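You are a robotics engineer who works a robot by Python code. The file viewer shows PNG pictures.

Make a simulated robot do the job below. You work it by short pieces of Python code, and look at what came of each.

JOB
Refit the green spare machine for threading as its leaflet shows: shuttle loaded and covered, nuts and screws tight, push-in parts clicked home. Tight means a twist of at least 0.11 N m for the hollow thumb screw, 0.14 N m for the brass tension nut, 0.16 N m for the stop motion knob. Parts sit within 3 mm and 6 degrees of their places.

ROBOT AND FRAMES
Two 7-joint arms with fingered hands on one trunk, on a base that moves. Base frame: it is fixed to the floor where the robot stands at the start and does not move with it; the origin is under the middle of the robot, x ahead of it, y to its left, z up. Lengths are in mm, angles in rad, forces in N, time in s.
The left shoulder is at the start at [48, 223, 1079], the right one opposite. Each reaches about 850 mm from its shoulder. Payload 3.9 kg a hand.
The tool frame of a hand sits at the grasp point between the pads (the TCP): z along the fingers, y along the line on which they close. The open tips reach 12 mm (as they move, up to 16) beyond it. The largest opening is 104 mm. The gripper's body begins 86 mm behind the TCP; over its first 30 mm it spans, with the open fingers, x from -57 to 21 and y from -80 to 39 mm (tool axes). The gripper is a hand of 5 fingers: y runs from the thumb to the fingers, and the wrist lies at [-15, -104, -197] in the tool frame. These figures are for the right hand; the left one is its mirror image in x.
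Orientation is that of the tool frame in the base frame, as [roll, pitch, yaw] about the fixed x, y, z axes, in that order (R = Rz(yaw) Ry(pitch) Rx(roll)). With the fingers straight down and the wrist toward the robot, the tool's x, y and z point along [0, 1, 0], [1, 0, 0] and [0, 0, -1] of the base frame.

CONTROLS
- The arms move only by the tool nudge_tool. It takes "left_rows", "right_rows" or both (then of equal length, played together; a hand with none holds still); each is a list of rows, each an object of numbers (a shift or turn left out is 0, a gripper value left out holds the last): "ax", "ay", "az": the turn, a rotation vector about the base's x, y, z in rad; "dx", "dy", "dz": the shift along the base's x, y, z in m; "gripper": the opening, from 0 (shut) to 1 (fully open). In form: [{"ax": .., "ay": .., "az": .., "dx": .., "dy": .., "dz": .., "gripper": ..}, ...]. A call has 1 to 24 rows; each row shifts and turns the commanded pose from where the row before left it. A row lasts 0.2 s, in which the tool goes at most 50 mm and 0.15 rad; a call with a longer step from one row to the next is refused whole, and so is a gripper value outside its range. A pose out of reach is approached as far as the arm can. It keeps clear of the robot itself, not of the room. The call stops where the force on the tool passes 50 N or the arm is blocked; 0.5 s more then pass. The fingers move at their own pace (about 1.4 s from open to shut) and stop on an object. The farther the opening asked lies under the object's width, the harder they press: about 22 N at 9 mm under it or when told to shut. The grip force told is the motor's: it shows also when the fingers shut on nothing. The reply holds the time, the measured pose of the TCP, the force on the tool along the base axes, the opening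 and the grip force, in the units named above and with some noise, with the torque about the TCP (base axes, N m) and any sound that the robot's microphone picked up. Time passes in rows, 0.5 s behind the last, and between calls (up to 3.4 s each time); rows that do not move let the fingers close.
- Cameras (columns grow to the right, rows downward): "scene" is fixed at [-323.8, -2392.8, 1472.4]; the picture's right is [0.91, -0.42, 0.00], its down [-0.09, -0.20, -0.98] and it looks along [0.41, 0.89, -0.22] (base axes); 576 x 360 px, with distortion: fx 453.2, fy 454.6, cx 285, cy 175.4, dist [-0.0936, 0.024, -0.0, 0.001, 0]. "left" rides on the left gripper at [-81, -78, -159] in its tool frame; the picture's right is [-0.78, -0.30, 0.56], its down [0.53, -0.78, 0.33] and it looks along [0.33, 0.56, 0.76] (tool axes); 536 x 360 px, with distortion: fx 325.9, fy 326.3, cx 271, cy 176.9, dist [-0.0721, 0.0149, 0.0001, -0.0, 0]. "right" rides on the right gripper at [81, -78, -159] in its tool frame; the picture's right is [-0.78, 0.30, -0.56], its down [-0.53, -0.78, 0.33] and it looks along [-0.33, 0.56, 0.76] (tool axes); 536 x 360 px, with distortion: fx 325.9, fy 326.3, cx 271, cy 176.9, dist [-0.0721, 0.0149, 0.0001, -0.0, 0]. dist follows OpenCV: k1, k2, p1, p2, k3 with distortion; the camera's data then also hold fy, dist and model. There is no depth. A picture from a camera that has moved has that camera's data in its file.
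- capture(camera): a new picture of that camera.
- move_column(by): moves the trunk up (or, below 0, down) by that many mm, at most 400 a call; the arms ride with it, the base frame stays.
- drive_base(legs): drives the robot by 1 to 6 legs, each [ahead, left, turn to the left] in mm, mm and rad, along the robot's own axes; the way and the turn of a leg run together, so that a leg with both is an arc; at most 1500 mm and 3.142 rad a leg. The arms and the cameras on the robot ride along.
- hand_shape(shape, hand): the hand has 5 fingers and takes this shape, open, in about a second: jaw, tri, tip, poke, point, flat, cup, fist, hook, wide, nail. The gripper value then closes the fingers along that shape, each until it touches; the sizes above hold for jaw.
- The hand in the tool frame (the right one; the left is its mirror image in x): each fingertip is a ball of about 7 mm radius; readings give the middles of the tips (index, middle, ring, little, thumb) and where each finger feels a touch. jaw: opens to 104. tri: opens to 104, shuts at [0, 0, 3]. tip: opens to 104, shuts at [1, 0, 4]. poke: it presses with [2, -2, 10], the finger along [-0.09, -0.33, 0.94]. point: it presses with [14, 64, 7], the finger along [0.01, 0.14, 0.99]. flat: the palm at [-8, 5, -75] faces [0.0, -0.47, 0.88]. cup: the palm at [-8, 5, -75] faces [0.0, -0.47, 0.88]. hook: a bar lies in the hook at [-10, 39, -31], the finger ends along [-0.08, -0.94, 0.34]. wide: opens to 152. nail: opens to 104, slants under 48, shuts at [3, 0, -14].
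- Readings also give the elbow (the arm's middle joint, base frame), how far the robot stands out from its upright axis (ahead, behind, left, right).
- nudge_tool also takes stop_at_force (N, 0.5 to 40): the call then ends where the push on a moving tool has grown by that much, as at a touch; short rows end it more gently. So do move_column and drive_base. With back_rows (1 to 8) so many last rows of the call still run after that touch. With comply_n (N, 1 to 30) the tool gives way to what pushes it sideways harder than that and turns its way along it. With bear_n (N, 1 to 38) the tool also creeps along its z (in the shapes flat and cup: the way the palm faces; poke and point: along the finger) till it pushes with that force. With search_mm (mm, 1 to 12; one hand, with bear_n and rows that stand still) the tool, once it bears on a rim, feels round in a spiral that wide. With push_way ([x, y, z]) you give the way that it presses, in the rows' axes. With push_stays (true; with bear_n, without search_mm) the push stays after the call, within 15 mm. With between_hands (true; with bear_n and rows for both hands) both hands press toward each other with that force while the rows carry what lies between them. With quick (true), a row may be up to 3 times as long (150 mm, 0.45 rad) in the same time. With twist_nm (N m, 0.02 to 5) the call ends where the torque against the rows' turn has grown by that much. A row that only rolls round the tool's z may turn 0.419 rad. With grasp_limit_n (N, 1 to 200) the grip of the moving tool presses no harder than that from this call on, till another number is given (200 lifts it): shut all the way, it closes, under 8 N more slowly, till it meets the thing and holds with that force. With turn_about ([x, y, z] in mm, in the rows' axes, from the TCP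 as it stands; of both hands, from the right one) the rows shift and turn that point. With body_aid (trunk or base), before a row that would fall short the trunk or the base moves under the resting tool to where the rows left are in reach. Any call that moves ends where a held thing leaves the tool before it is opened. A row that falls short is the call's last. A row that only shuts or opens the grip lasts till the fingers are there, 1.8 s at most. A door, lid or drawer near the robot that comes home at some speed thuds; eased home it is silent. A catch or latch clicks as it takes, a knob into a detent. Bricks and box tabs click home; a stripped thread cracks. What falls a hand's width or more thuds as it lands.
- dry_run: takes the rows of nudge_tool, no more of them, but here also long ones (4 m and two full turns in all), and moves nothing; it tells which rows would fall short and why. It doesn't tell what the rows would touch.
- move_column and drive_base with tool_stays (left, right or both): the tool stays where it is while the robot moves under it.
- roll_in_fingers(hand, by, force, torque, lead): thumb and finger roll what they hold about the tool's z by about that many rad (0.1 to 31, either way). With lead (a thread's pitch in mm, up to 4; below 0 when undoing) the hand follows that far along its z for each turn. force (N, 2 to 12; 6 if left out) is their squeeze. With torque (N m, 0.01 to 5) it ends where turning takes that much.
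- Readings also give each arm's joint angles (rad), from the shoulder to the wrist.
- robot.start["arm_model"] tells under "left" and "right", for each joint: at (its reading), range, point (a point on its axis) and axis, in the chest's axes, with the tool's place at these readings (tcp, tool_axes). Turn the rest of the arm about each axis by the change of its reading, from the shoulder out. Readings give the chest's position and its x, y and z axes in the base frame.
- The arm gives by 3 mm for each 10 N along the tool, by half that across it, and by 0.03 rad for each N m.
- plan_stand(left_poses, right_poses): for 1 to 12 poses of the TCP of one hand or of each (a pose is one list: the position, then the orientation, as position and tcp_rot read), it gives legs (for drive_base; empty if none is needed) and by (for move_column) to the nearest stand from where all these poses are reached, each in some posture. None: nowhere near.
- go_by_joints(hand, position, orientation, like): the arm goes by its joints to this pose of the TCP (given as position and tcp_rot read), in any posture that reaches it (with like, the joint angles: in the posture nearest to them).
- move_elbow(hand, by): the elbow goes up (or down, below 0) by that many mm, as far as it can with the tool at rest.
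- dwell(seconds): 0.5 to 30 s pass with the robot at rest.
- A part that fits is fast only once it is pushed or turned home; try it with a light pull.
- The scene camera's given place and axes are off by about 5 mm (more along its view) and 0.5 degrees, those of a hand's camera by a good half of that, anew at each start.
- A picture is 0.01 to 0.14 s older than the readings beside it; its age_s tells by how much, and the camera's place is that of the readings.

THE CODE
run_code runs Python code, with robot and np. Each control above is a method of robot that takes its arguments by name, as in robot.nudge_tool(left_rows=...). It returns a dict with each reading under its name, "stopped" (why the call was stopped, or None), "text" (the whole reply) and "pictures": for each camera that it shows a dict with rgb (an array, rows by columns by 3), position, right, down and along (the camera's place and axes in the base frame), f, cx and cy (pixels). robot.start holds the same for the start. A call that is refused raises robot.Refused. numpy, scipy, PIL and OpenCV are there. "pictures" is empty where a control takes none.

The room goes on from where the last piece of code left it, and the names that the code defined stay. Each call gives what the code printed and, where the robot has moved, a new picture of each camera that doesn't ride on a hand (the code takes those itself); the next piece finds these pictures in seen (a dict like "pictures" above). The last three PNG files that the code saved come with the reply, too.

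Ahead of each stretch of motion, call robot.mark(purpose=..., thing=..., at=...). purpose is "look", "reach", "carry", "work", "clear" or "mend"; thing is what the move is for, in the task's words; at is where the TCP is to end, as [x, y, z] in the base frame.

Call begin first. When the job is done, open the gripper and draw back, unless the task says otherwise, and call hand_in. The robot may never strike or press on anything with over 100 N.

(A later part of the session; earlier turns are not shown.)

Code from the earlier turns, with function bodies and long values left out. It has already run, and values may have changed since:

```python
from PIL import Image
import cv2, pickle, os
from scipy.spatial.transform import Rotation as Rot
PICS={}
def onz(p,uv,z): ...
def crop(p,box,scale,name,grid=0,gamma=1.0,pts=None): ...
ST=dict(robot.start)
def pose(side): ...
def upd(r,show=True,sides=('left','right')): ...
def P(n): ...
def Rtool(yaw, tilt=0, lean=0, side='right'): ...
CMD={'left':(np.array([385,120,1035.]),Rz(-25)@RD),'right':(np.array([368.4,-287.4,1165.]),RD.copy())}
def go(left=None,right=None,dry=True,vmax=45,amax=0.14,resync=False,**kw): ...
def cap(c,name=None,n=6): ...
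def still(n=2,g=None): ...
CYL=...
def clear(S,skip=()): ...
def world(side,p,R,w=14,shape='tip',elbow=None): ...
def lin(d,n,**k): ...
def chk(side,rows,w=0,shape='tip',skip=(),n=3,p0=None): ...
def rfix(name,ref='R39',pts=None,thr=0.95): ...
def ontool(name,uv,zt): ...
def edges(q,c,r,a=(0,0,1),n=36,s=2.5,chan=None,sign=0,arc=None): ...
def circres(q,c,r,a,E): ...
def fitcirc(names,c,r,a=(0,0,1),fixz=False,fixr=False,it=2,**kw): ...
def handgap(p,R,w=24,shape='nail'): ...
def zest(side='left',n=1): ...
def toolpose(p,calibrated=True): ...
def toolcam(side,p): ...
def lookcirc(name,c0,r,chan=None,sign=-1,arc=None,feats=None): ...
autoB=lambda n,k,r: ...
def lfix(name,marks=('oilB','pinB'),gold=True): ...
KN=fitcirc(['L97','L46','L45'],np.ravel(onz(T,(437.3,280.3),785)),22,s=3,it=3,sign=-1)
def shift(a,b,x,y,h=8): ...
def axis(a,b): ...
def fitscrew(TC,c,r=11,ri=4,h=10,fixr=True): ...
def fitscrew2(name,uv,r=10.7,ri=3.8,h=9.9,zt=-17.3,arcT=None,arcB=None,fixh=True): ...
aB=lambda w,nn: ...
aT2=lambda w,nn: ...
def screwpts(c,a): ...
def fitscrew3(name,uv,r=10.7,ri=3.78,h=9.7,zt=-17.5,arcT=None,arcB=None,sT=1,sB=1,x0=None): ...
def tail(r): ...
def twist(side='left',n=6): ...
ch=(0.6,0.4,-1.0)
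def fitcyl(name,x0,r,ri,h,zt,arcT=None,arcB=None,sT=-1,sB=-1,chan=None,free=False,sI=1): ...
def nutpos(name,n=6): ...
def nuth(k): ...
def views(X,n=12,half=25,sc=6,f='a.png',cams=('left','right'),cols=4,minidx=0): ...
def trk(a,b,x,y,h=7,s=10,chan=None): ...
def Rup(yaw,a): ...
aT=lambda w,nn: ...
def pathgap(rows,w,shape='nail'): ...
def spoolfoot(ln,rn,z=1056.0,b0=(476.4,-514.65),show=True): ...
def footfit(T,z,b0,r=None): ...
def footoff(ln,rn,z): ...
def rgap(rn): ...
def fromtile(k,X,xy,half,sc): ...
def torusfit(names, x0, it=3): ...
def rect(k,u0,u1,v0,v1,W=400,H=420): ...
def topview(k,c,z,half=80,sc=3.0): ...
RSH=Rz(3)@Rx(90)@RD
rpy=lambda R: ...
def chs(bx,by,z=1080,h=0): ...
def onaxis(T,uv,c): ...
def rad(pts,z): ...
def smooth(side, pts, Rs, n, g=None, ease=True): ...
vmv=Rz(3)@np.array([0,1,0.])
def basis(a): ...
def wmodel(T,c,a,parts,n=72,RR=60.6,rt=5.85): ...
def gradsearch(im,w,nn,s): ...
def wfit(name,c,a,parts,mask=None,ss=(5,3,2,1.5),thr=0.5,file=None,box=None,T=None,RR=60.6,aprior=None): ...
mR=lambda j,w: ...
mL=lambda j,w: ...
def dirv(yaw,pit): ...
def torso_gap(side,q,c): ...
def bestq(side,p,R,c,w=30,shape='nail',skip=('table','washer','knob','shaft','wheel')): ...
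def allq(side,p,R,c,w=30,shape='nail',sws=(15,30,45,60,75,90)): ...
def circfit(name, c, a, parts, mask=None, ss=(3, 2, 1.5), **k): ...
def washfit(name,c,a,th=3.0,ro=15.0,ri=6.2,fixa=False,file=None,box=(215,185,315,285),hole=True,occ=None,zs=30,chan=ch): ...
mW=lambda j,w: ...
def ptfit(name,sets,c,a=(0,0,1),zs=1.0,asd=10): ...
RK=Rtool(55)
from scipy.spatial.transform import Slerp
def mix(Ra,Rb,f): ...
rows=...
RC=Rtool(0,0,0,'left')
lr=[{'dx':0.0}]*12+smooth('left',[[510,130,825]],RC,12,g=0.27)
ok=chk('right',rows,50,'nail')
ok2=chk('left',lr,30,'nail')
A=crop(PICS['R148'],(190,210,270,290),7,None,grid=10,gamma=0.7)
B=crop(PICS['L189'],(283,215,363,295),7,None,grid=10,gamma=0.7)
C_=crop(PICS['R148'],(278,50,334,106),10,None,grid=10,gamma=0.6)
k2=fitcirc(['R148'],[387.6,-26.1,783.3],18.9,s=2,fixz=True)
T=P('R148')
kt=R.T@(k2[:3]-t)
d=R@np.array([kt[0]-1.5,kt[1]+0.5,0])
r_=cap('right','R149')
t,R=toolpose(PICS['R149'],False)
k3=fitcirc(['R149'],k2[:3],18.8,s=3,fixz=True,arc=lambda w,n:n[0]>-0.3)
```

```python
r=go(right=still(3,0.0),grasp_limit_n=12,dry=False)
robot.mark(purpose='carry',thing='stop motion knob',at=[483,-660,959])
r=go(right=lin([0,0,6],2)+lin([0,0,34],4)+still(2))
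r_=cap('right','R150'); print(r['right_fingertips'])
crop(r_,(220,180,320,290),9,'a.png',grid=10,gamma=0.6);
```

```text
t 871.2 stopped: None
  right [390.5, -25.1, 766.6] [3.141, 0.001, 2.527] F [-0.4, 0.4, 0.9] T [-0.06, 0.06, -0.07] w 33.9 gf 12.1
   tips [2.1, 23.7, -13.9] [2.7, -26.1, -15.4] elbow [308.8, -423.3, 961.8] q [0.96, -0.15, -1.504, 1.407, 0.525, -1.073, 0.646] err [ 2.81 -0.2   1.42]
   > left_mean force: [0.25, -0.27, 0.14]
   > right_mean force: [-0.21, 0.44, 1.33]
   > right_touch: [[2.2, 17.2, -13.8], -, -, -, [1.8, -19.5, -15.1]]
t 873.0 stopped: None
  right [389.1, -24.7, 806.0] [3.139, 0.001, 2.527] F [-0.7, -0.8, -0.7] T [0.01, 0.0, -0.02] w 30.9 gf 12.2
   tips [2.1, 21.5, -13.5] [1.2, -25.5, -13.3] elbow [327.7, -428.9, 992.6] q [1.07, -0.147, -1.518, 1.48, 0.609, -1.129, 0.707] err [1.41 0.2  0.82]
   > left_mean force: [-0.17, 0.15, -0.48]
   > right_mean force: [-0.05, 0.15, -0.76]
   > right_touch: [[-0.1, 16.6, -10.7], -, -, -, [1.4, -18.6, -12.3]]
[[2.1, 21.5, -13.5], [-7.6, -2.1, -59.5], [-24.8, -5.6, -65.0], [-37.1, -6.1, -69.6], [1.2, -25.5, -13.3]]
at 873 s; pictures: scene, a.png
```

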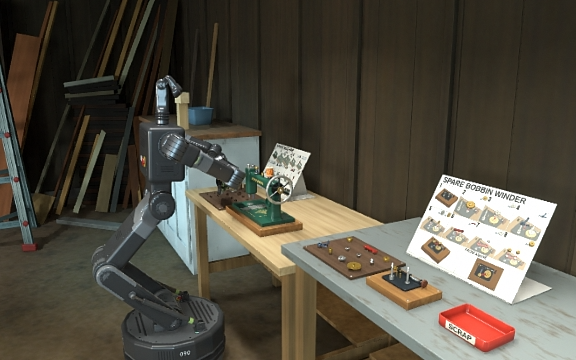

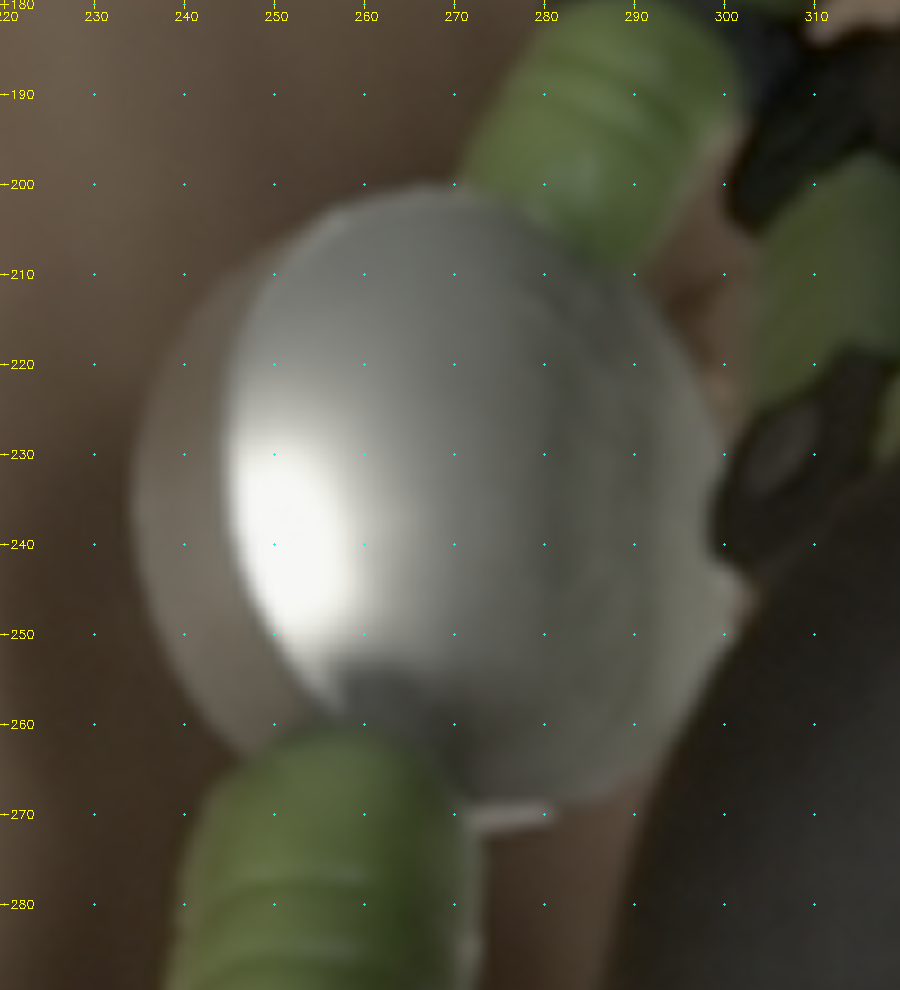

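```python
def minclear(side,rows,w,shape,skip=()):
    pp,RR=CMD[side]; pp=pp.copy(); m={}
    for i,rw in enumerate(rows):
        pp=pp+np.array([rw.get('dx',0),rw.get('dy',0),rw.get('dz',0)])*1000; RR=Rot.from_rotvec([rw.get('ax',0),rw.get('ay',0),rw.get('az',0)]).as_matrix()@RR
        for k,v in clear(world(side,pp,RR,w,shape),skip).items(): m[k]=min(m.get(k,1e9),v)
    return min(m.values())
CYL.pop('knob',None); CYL.pop('washer',None)
ck,ak=ptfit('R150',[(0,18.8,[(244.5,228),(247,214),(255,204),(267,200),(282,205),(292,214),(298,225),(301.5,246),(292,264),(280,269),(248,248)]),(12,18.8,[(234.2,235),(237,220),(244,210),(236.5,250),(243,260)])],[1.5,-1,-16.5],zs=2)
TIP=np.array([481.7,-634.3,959.0])
tgt=TIP-vmv*18-RSH@np.array([1.5,-1,-4.5])
rows=smooth('right',[[335,-160,880],[300,-370,935],[300,-540,957],[340,-645,958],[420,-675,958],tgt],[mix(RSH,RK,0.72),mix(RSH,RK,0.25),RSH,RSH,RSH,RSH],24)
print(max(np.linalg.norm([r['dx'],r['dy'],r['dz']]) for r in rows),max(np.linalg.norm([r['ax'],r['ay'],r['az']]) for r in rows))
if chk('right',rows,32,'nail') and minclear('right',rows,32,'nail',('shaft',))>25:
    r=go(right=rows)
    r_=cap('right','R151'); crop(r_,(0,0,536,360),2,'b.png'); crop(r_,(200,180,320,290),9,'a.png',grid=10,gamma=0.6);
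```

```text
R150 c [  1.18   0.16 -16.65] axis [-0.01 -0.04  1.  ] rms px 0.52
0.03877294951395127 0.14077453965503417
24 rows; least clearance [('shaft', (19, 24)), ('wheel', (35, 24)), ('head', (40, 7)), ('table', (46, 1)), ('arm', (50, 7))]
every row is in reach
t 879.0 stopped: None
  right [485.7, -646.9, 958.4] [-1.887, -1.564, 0.365] F [-0.8, 0.3, -0.5] T [0.02, 0.0, 0.01] w 30.4 gf 11.9
   tips [2.1, 21.5, -13.5] [2.6, -24.5, -15.6] elbow [138.0, -800.5, 1105.8] q [1.037, 1.316, -1.555, 1.232, 0.325, 1.157, 2.524] err [2.29 0.83 0.9 ]
   > right_touch: [[0.1, 17.5, -11.0], -, -, -, [-0.4, -19.6, -10.9]]
at 879 s; pictures: scene, b.png, a.png
```

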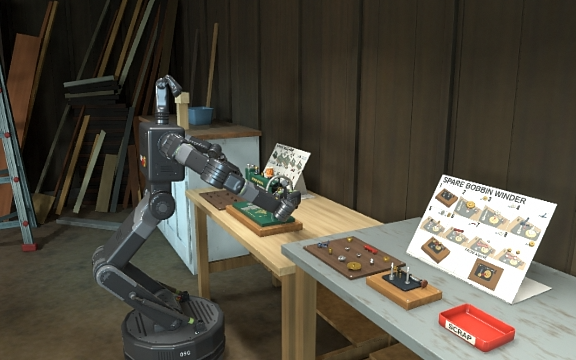

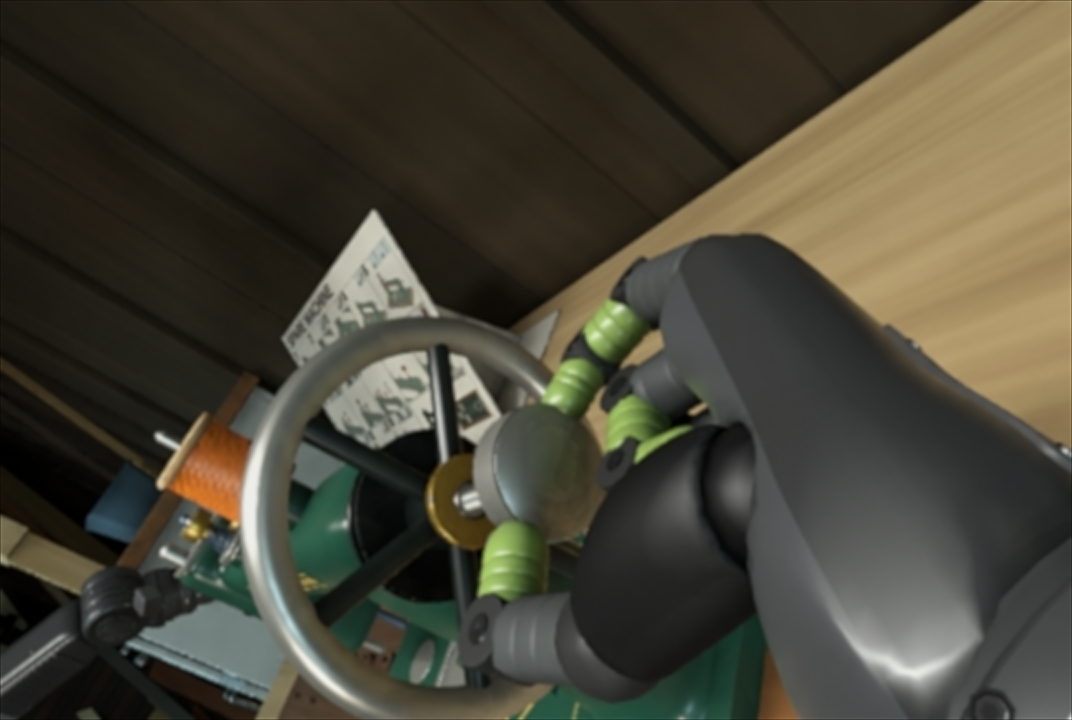

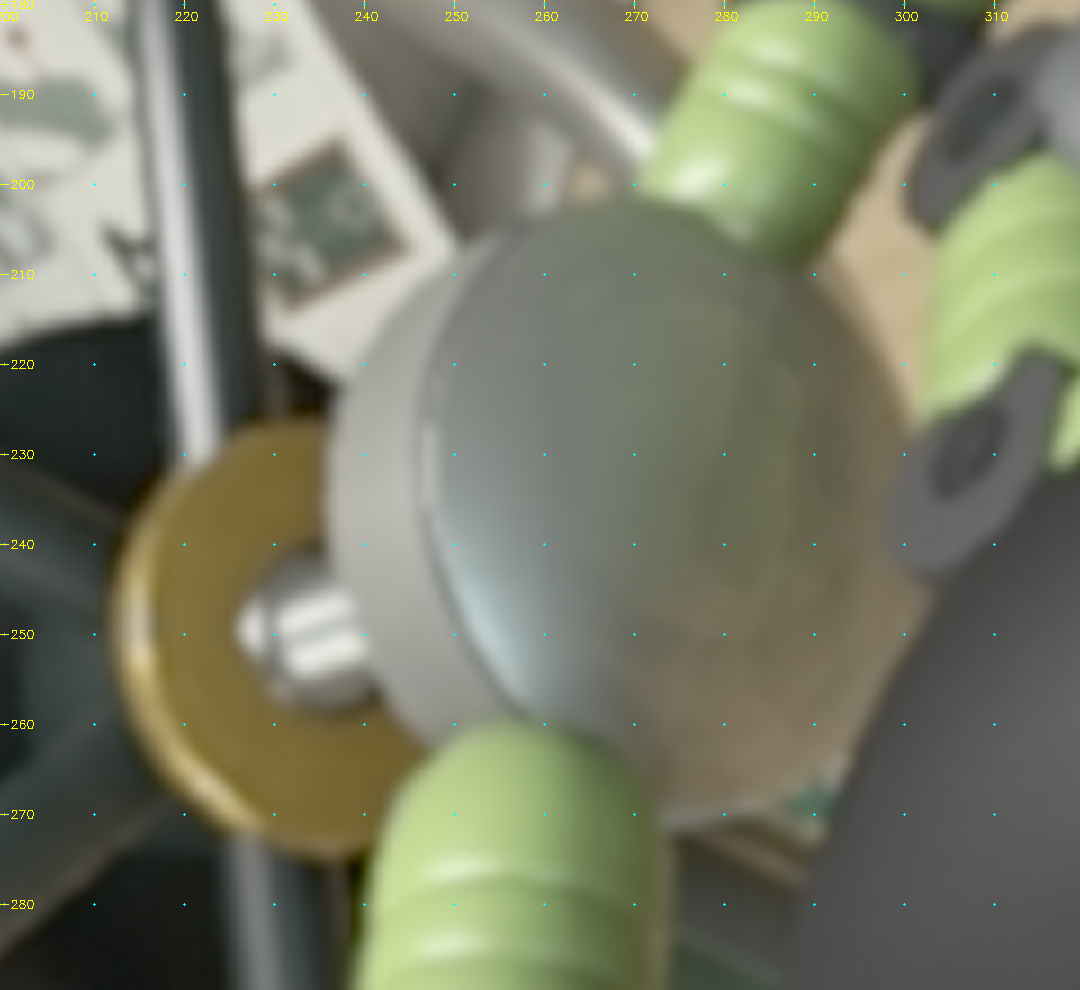

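```python
t,R=toolpose(PICS['R151'],False); print(t,R.round(3))
cWh,aWh=circfit('R151',R.T@(np.array([481.5,-611,958.8])-t),R.T@vmv,['O','I'],mask=mW,ss=(5,3,2,1.5),RR=61.2,aprior=1.0); print('world',t+R@cWh)
cs,as_=ptfit('R151',[(0,14.9,[(215.5,250),(217,238),(224,228.5),(233,225.5),(219,262),(226,271),(236,275)]),(3,14.9,[(212.2,250),(214,260),(219,268)]),(0,6.1,[(226,249.5),(229,256),(236,258.7),(228.5,243),(233,240.8)])],cWh-10.4*aWh,zs=0.7,asd=0.5)
ck,ak=ptfit('R151',[(0,18.8,[(246.3,230),(248.3,216),(256,206),(268,201.5),(282,206),(292,213),(299,222),(302.5,246),(292,265),(280,270),(249,247),(254,256)]),(12,18.8,[(235.8,233),(238,221),(245,211),(238,247),(244,259)])],[1.5,-1,-16.5],zs=2)
def rollrows(a,n,axis=None): 
    v=(vmv if axis is None else axis)*a/n; return [dict(ax=float(v[0]),ay=float(v[1]),az=float(v[2])) for _ in range(n)]
print(robot.dry_run(right_rows=rollrows(-1.4,10))['text'][:600]); print(robot.dry_run(right_rows=rollrows(1.4,10))['text'][:600])
```

```text
[ 485.17 -648.08  960.53] [[ 0.01  1.   -0.05]
 [ 0.    0.05  1.  ]
 [ 1.   -0.01 -0.  ]]
R151 c [ 0.45 -1.4  37.8 ] yaw 18.00 pitch 89.37 n 59 med px 0.26 sd [0.09 0.09 0.4  0.78 0.59]
   tool frame c [ 0.45 -1.4  37.8 ] axis [-0.    0.01  1.  ]
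world [ 481.9  -610.4   960.92]
R151 c [ 1.2  -1.84 26.33] axis [0. 0. 1.] rms px 0.74
R151 c [ -0.68   0.93 -15.06] axis [-0.01 -0.01  1.  ] rms px 0.64
right hand would fall short: row 9, 10 (row 9: joint 6 at its end (1 is at the shoulder); short by 1.0 mm and 0.07 rad; the last pose is in reach with the trunk moved by -100.0 mm; with body_aid the robot looks for a place from which the rows are in reach)
right fingertips at the last pose, as now bent (base frame): [[487.0, -661.0, 980.0], [495.0, -706.0, 954.0], [512.0, -712.0, 949.0], [524.0, -716.0, 946.0], [479.0, -663.0, 934.0]]
right hand would fall short: row 5, 6, 7, 8, 9, 10 (row 5: joint 3, 7 at its end (1 is at the shoulder); short by 1.0 mm and 0.14 rad; another posture of the arm reaches the last pose; with body_aid the robot looks for a place from which the rows are in reach)
right fingertips at the last pose, as now bent (base frame): [[491.0, -661.0, 937.0], [479.0, -707.0, 959.0], [462.0, -714.0, 959.0], [451.0, -720.0, 958.0], [483.0, -663.0, 983.0]]
at 879 s; pictures: scene
```

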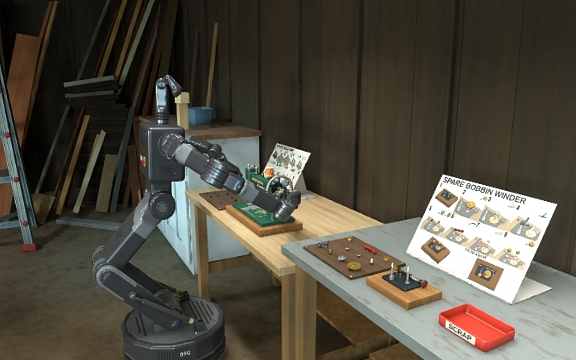

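```python
robot.mark(purpose='work',thing='stop motion knob',at=[481.5,-620,960])
p0,R0_=CMD['right']; d=R@np.array([0.6,-1.75,0])
RN_=Rot.from_rotvec(-0.8*vmv).as_matrix()@R0_
rows=smooth('right',[p0+d+vmv*12],RN_,9)
if chk('right',rows,32,'nail',skip=('shaft',)):
    r=go(right=rows)
    r_=cap('right','R152'); t,R=toolpose(PICS['R152'],False); print(t,R.T@vmv)
    cWh,aWh=circfit('R152',R.T@(np.array([481.7,-610.6,960])-t),R.T@vmv,['O','I'],mask=mW,ss=(5,3,2,1.5),RR=61.2,aprior=1.0,file='b.png',box=(110,130,350,360)); print('world',t+R@cWh)
    crop(r_,(200,180,320,290),9,'a.png',grid=10,gamma=0.6);
```

```text
9 rows; least clearance [('wheel', (23, 9)), ('arm', (48, 9)), ('pillar', (48, 9)), ('table', (64, 9)), ('bed', (111, 9))]
every row is in reach
t 881.3 stopped: None
  right [482.5, -636.8, 960.3] [1.567, -0.77, -3.089] F [-0.9, -0.1, -1.9] T [0.03, 0.0, 0.0] w 30.3 gf 11.9
   tips [2.1, 21.5, -13.5] [2.6, -24.5, -15.6] elbow [190.3, -765.0, 1044.2] q [0.899, 1.056, -1.428, 0.894, 0.538, 1.646, 1.822] err [ 1.47 -0.97  2.19]
   > right_touch: [[-0.2, 17.9, -11.6], -, -, -, [-0.4, -19.3, -11.4]]
[ 481.61 -637.44  959.64] [-0. -0.  1.]
R152 c [-0.19  1.82 29.03] yaw 85.93 pitch 89.75 n 50 med px 0.14 sd [0.08 0.08 0.29 0.72 0.45]
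   tool frame c [-0.19  1.82 29.03] axis [-0.  0.  1.]
world [ 481.52 -608.38  960.89]
at 881 s; pictures: scene, b.png, a.png
```

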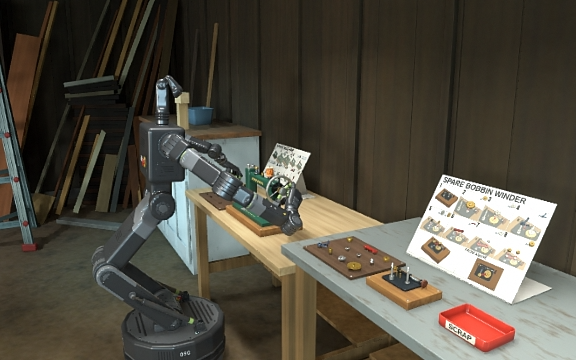

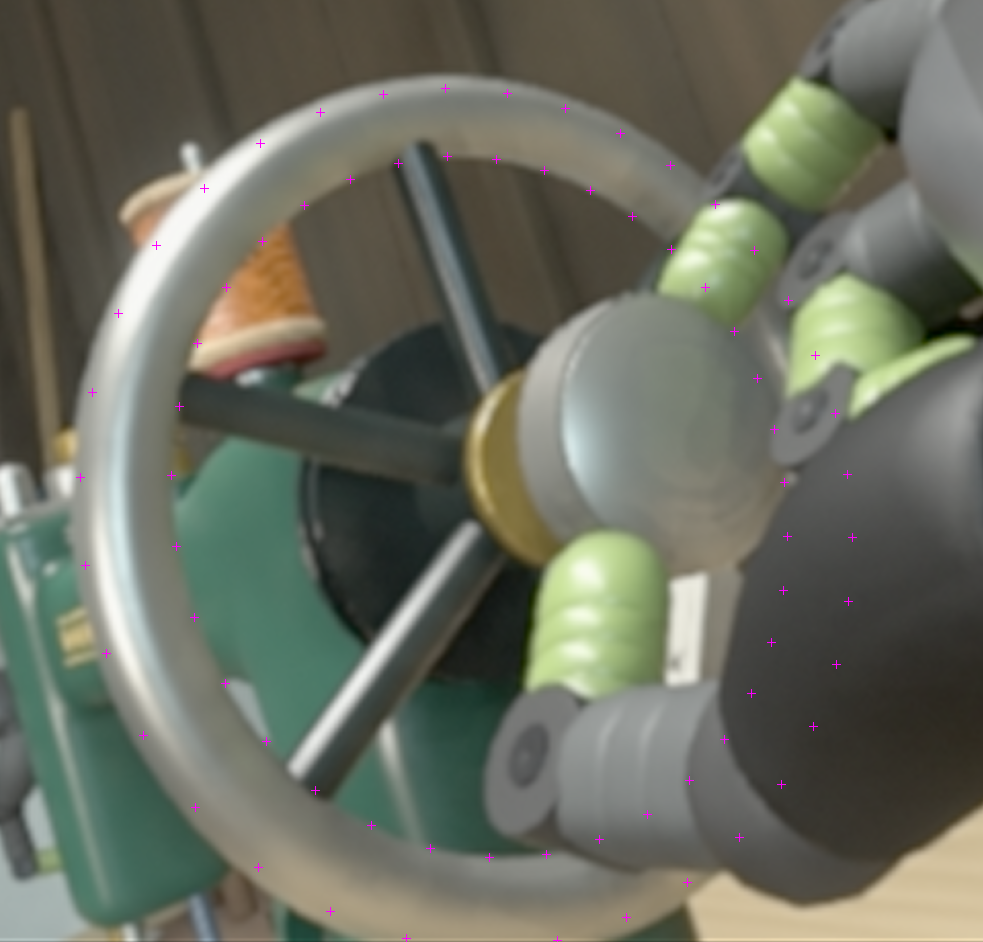

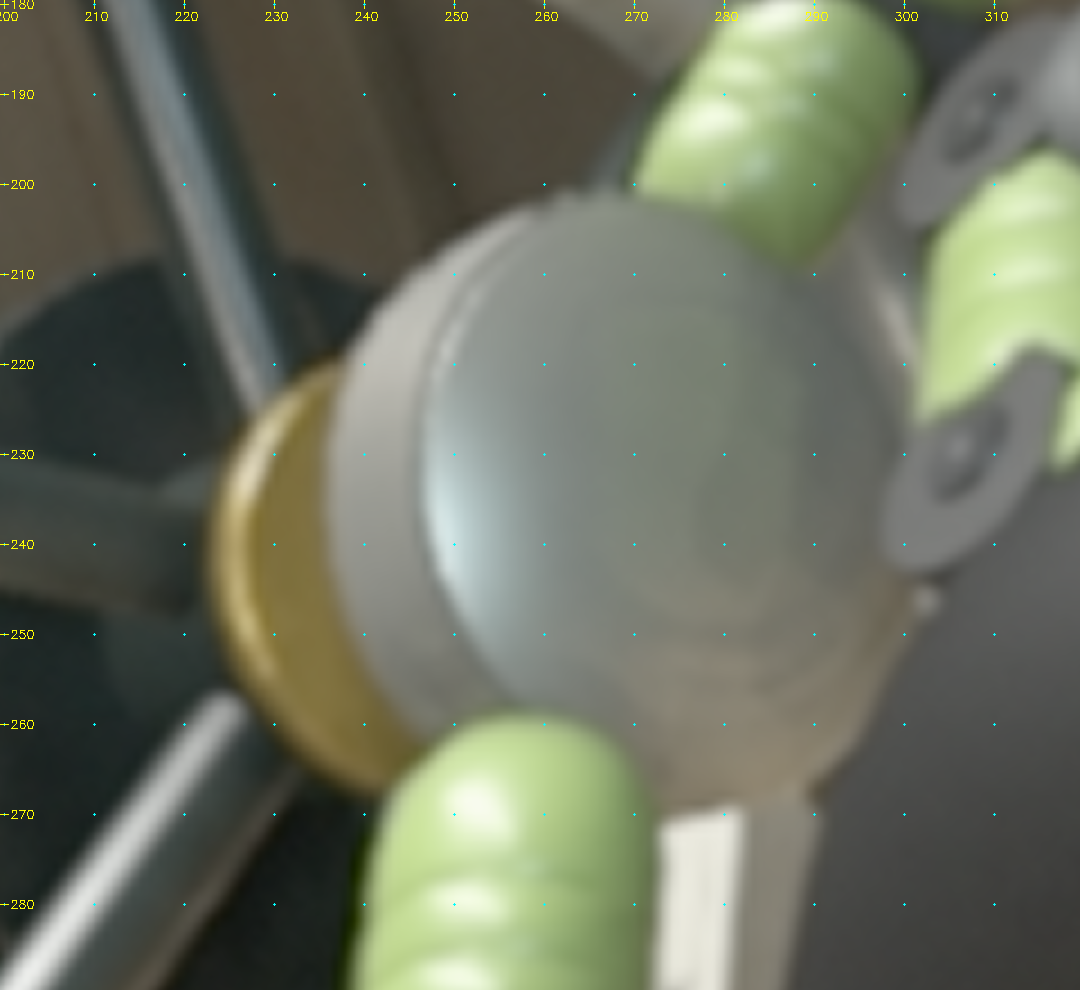

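```python
for z in(16,17,18):
    ptfit('R152',[(0,14.9,[(227.2,240),(229.8,228.7),(234.5,221.5),(229.5,253)]),(3,14.9,[(222.6,241),(225,253),(232,263.5),(240,267.5),(225,230),(231,222)])],[0.5,1,z],zs=0.05,asd=0.1)
for z in(-17,-16,-15):
    ptfit('R152',[(0,18.9,[(246.2,230),(248.3,216),(256,205.5),(268,201),(282,206),(292,213),(299,222),(302.5,246),(292,265),(280,269.5),(249,247),(254,256)]),(12,18.9,[(235.7,233),(238,221),(245,210.5),(238,247),(244,259)])],[0,0,z],zs=0.05)
cWh,aWh=circfit('R152',[0.6,1,27],R.T@vmv,['O'],mask=mW,ss=(2,1.5),RR=61.2,aprior=0.3)
print((np.array(PICS['R152']['tcp'])-PICS['R151']['tcp'])@vmv)
```

```text
R152 c [ 0.09  1.85 15.99] axis [ 0. -0.  1.] rms px 0.98
R152 c [-0.26  2.23 16.99] axis [ 0. -0.  1.] rms px 1.00
R152 c [-0.61  2.61 17.99] axis [ 0. -0.  1.] rms px 1.02
R152 c [  0.25   0.18 -16.98] axis [-0.01 -0.04  1.  ] rms px 0.75
R152 c [ -0.21   0.64 -15.99] axis [-0.01 -0.03  1.  ] rms px 0.69
R152 c [ -0.66   1.11 -15.  ] axis [-0.01 -0.02  1.  ] rms px 0.66
R152 c [ 1.51 -0.23 22.95] yaw 146.07 pitch 89.89 n 40 med px 0.11 sd [0.06 0.1  0.31 0.25 0.32]
   tool frame c [ 1.51 -0.23 22.95] axis [-0. -0.  1.]
10.253633360998638
at 881 s; pictures: none, as the robot has not moved
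```

```python
PK0=CMD['right'][0].copy(); d=R@np.array([0.6,0.6,0])
r=go(right=lin(vmv*6+d,2)+lin(vmv*16,10),stop_at_force=3)
print('advance',(pose('right')[0]-PK0)@vmv)
r_=cap('right','R153'); t,R=toolpose(PICS['R153'],False); print(t,R.T@vmv)
cWh,aWh=circfit('R153',R.T@(np.array([481.7,-610.6,960.5])-t),R.T@vmv,['O','I'],mask=mW,ss=(4,3,2,1.5),RR=61.2,aprior=0.5,file='b.png',box=(110,130,350,360)); print('world',t+R@cWh)
crop(r_,(200,180,320,290),9,'a.png',grid=10,gamma=0.6);
```

```text
t 883.2 stopped: stopped in row 7 (right hand): the force on the tool changed by as much as was asked; the commanded pose now lies on the row's line, as far along as the tool got
  right [482.4, -624.7, 959.8] [1.567, -0.772, -3.089] F [2.2, 2.2, 0.1] T [-0.01, 0.01, 0.02] w 30.5 gf 12.1
   tips [2.3, 21.8, -14.2] [2.6, -24.5, -15.6] elbow [187.4, -767.5, 1044.4] q [0.894, 1.072, -1.424, 0.962, 0.538, 1.602, 1.796] err [0. 0. 0.]
   > right_touch: [[-0.8, 17.8, -10.1], -, -, -, [0.0, -19.5, -12.5]]
   > stopped in row 7 (right hand): the force on the tool changed by as much as was asked; the commanded pose now lies on the row's line, as far along as the tool got
advance 11.044639325917883
[ 481.16 -624.32  960.01] [-0. -0.  1.]
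R153 c [ 0.38  0.25 12.8 ] yaw -157.59 pitch 89.89 n 51 med px 0.14 sd [0.07 0.07 0.23 0.32 0.35]
   tool frame c [ 0.38  0.25 12.8 ] axis [ 0. -0.  1.]
world [ 480.42 -611.55  960.48]
at 883 s; pictures: scene, b.png, a.png
```

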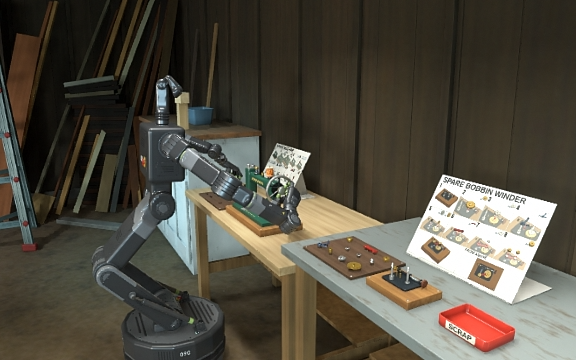

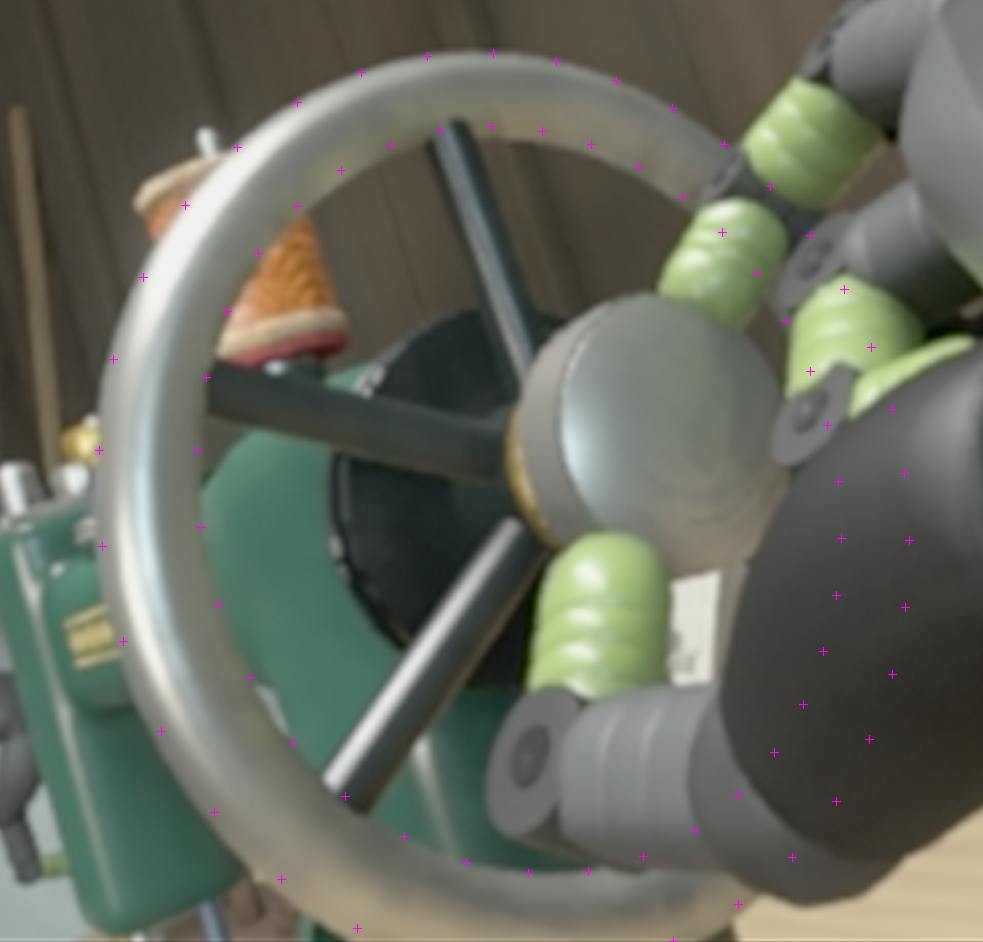

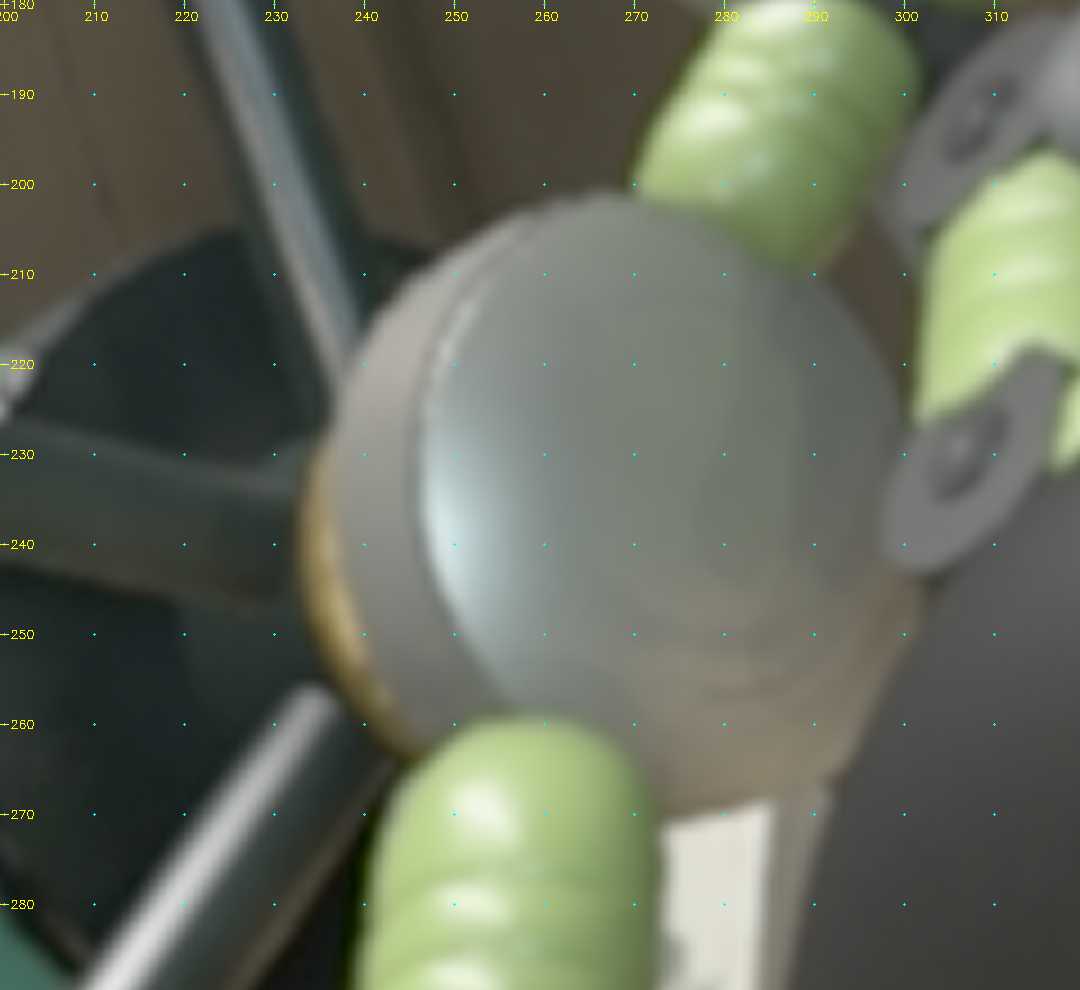

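```python
twist('right',3)
r=go(right=[dict(rw,dy=0.00003) for rw in rollrows(1.12,8)]+still(2),bear_n=2.5,twist_nm=0.15)
print(r['text'].split('\n')[-3:])
r_=cap('right','R154'); t,R=toolpose(PICS['R154'],False); print(t,R.T@vmv)
cWh,aWh=circfit('R154',R.T@(np.array([481.2,-611,960.3])-t),R.T@vmv,['O','I'],mask=mW,ss=(4,3,2,1.5),RR=61.2,aprior=0.5,file='b.png',box=(110,130,350,360)); print('world',t+R@cWh)
crop(r_,(200,180,320,290),9,'a.png',grid=10,gamma=0.6);
```

```text
t 884.7 stopped: None
torque [[0.04, 0.02, 0.0], [0.03, 0.01, 0.0], [0.03, -0.01, 0.01]] mean [0.03 0.01 0.  ] F [2.31, 1.41, -0.36]
t 886.9 stopped: None
  right [482.0, -623.6, 958.9] [-1.565, -1.25, 0.04] F [0.9, -1.9, -0.9] T [0.03, -0.04, -0.01] w 31.4 gf 11.4
   tips [2.3, 21.8, -14.2] [2.6, -24.5, -15.6] elbow [119.9, -811.1, 1122.7] q [1.15, 1.395, -1.602, 1.414, 0.117, 0.963, 2.918] err [0. 0. 0.]
   > left_mean force: [0.08, -0.29, -0.25]
   > right_mean force: [0.99, -3.03, -0.4]
   > right_touch: [[-1.2, 17.8, -9.9], -, -, -, [-0.1, -19.0, -10.3]]
['stands out: [541.0, 381.0, 601.0, 611.0]', 'chest position: [15.0, -267.3, 1161.0]', 'chest axes: [[0.9987, -0.0039, -0.05], [0.004, 1.0, 0.0005], [0.05, -0.0007, 0.9987]]']
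[ 480.15 -623.36  960.32] [-0. -0.  1.]
R154 c [-0.2   0.6  12.46] yaw -93.04 pitch 89.25 n 64 med px 0.34 sd [0.12 0.09 0.35 0.37 0.47]
   tool frame c [-0.2   0.6  12.46] axis [ 0.01 -0.    1.  ]
world [ 480.07 -610.88  959.97]
at 887 s; pictures: scene, b.png, a.png
```

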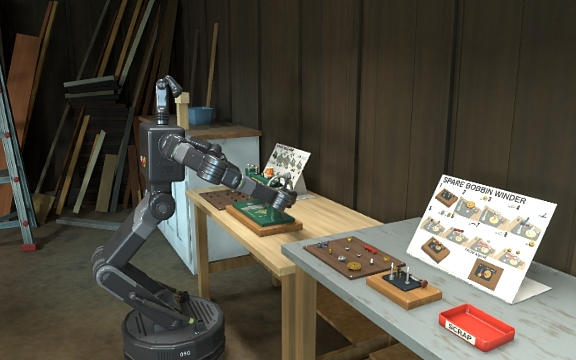

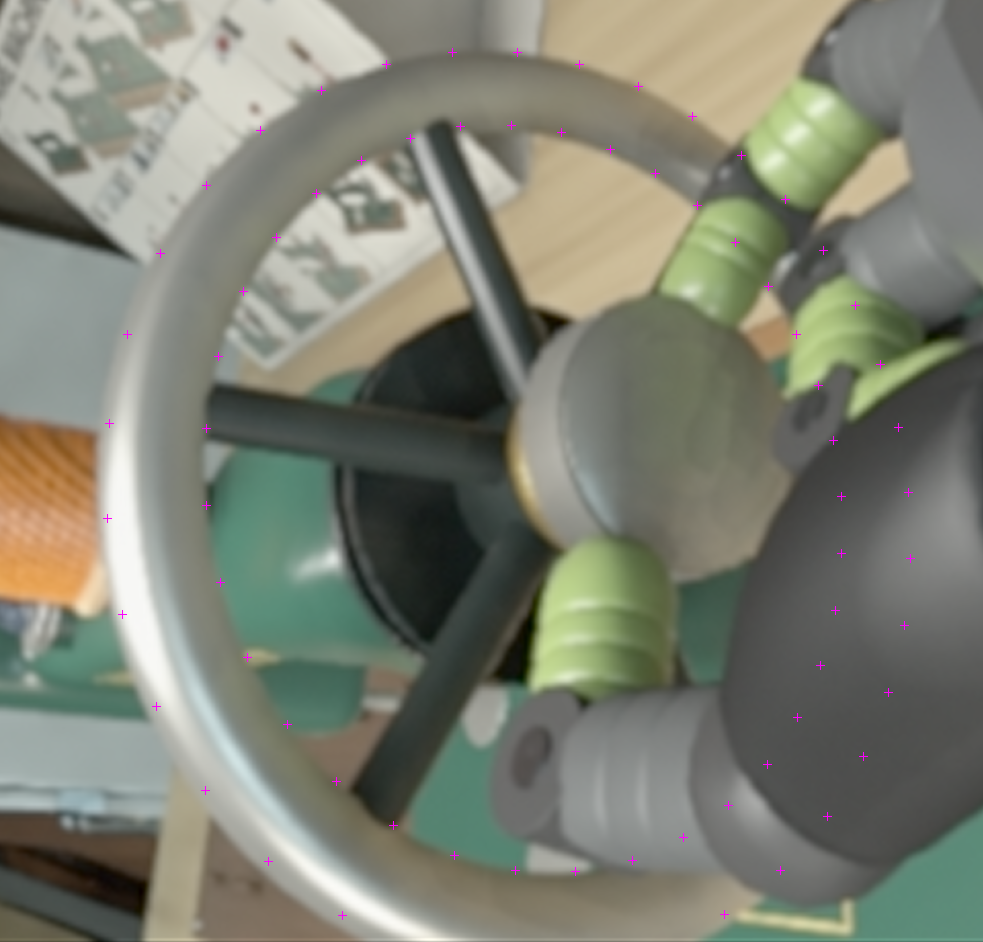

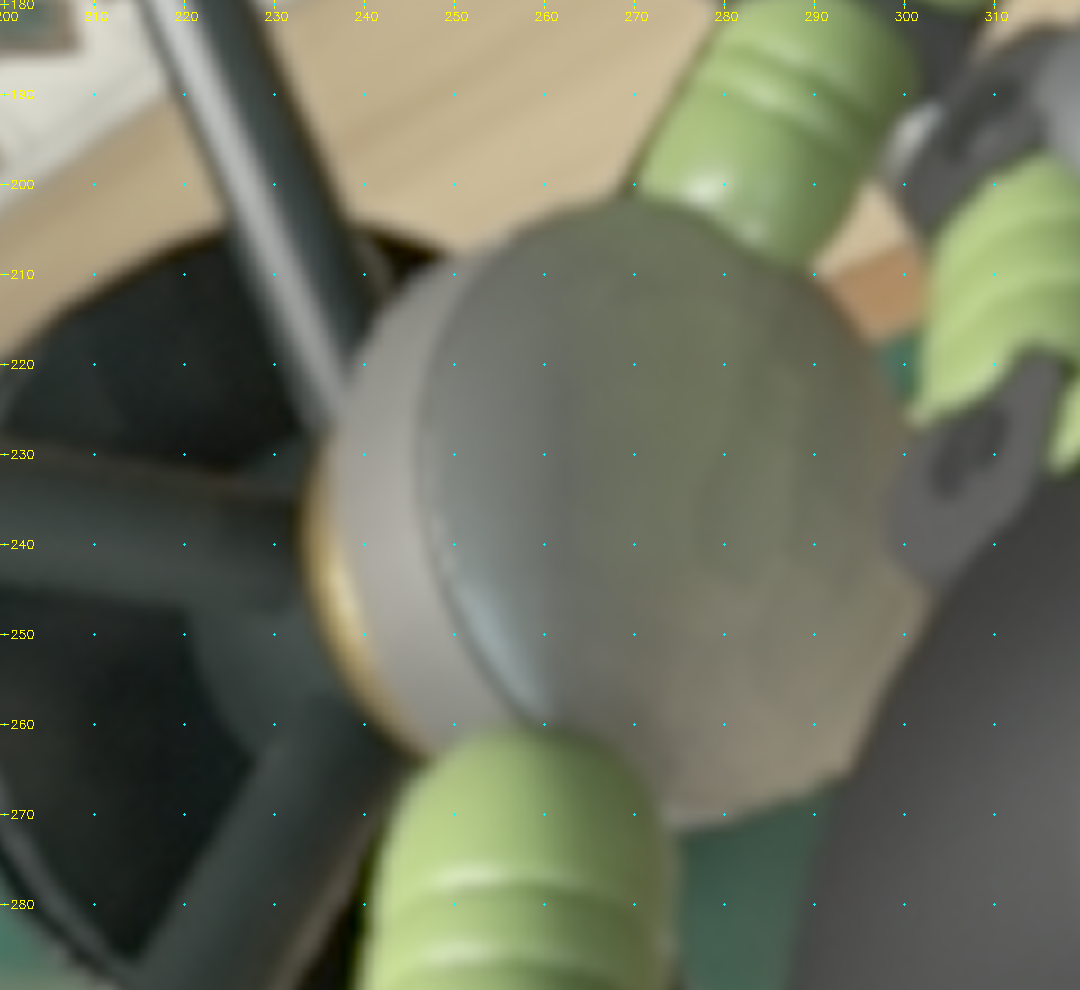

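```python
PK1=CMD['right'][0].copy()
r=go(right=lin(-vmv*3.0,6)+still(2),stop_at_force=5)
print('moved',(pose('right')[0]-PK1)@vmv); twist('right',2)
r_=cap('right','R155'); crop(r_,(200,180,320,290),9,'a.png',grid=10,gamma=0.6);
```

```text
t 888.7 stopped: None
  right [482.1, -623.9, 959.2] [-1.565, -1.25, 0.042] F [-0.6, 1.7, -3.0] T [0.03, -0.01, -0.04] w 31.0 gf 12.1
   tips [2.3, 21.8, -14.2] [1.4, -24.6, -14.1] elbow [119.9, -811.1, 1122.7] q [1.15, 1.395, -1.602, 1.41, 0.115, 0.967, 2.92] err [-0.06  2.7   0.3 ]
   > left_mean force: [-0.17, 0.13, -0.06]
   > right_mean force: [0.78, 2.11, -2.9]
   > right_touch: [[-0.7, 17.7, -9.8], -, -, -, [-0.7, -19.2, -12.2]]
moved -0.3048224560506223
t 889.8 stopped: None
torque [[0.04, 0.0, -0.01], [0.04, 0.03, -0.03]] mean [ 0.04  0.01 -0.02] F [0.29, 2.32, -3.7]
at 890 s; pictures: scene, a.png
```

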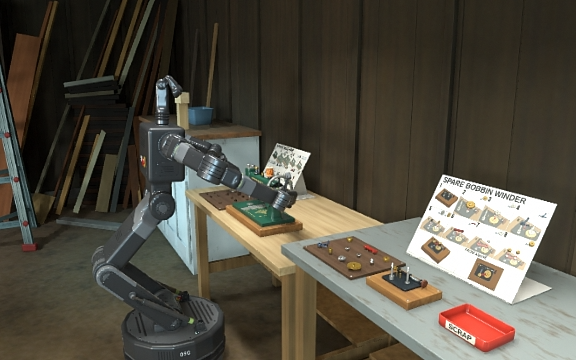

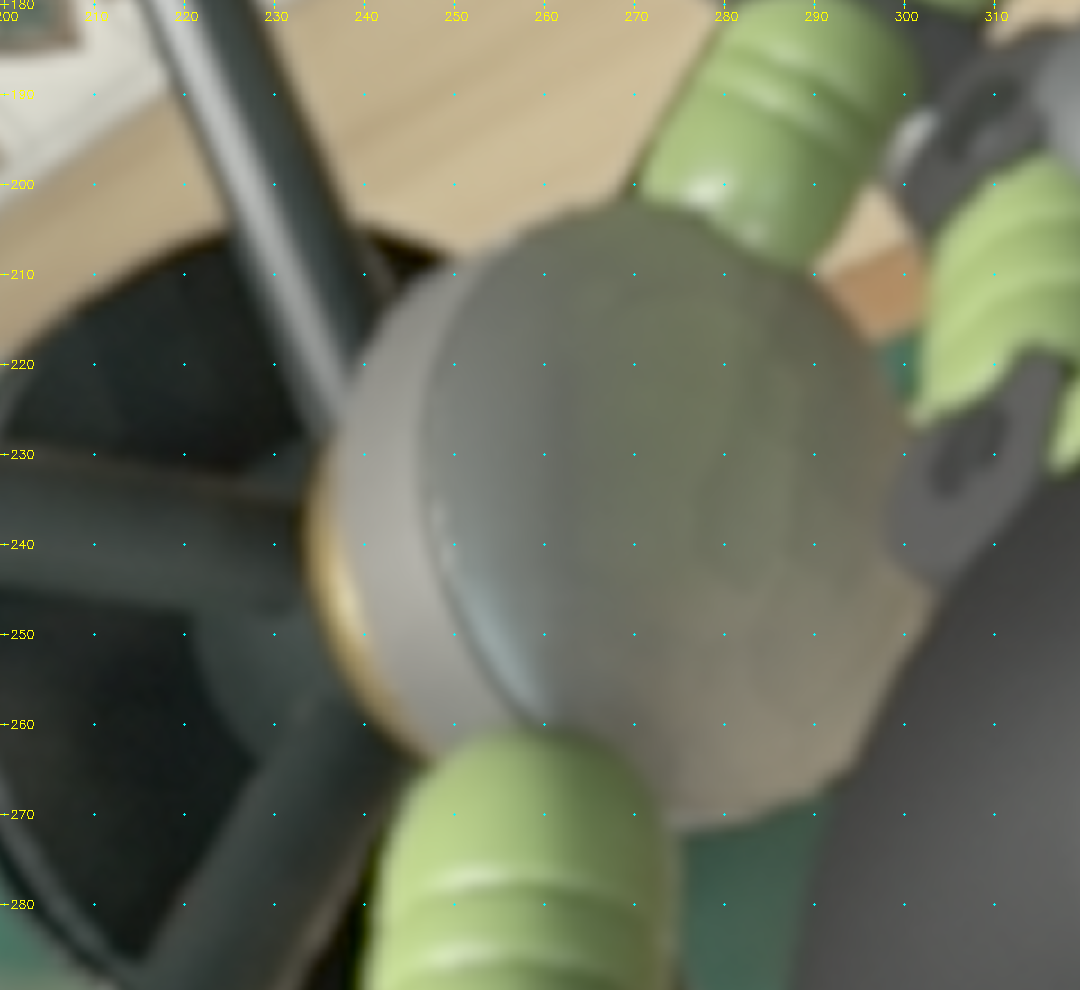

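```python
r=go(right=lin(vmv*1.8+[0,0,-0.8],1),dry=False)
PK2=pose('right')[0]
r=robot.roll_in_fingers(hand='right',by=12.5,force=7,lead=1.25); upd(r,sides=('right',)); tail(r); CMD['right']=pose('right')
print('advance',(pose('right')[0]-PK2)@vmv, r['right_fingertips'])
r_=cap('right','R156'); t,R=toolpose(PICS['R156'],False); print(t,R.T@vmv)
cWh,aWh=circfit('R156',R.T@(np.array([480.8,-611,960.3])-t),R.T@vmv,['O','I'],mask=mW,ss=(4,3,2,1.5),RR=61.2,aprior=0.5,file='b.png',box=(110,130,350,360)); print('world',t+R@cWh)
crop(r_,(200,180,320,290),9,'a.png',grid=10,gamma=0.6);
```

```text
t 890.6 stopped: None
  right [482.1, -623.8, 959.2] [-1.567, -1.252, 0.042] F [0.4, -1.8, -1.4] T [0.0, 0.0, -0.01] w 31.0 gf 11.9
   tips [2.3, 21.8, -14.2] [1.4, -24.6, -14.1] elbow [119.9, -811.1, 1122.7] q [1.148, 1.395, -1.602, 1.414, 0.117, 0.963, 2.918] err [0.04 1.   1.1 ]
   > right_touch: [[-0.3, 17.8, -10.0], -, -, -, [0.0, -19.3, -12.9]]
t 940.2 stopped: None
  right [481.0, -619.0, 958.4] [-1.567, -1.252, 0.044] F [-0.6, 0.3, -0.2] T [0.0, 0.02, 0.03] w 38.5 gf 0.0
fingers rolled: 12.444
strokes: 25
advance 4.8509913186891485 [[6.9, 27.0, -13.4], [-8.6, -3.0, -51.4], [-25.0, -6.3, -59.2], [-35.7, -7.7, -64.8], [-4.4, -28.2, -14.1]]
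[ 480.56 -620.53  960.59] [-0. -0.  1.]
R156 c [ 0.09 -0.26  5.1 ] yaw 152.14 pitch 87.87 n 69 med px 0.43 sd [0.09 0.13 0.4  0.35 0.5 ]
   tool frame c [ 0.09 -0.26  5.1 ] axis [-0.02 -0.03  1.  ]
world [ 480.1  -615.45  960.77]
at 940 s; pictures: scene, b.png, a.png
```

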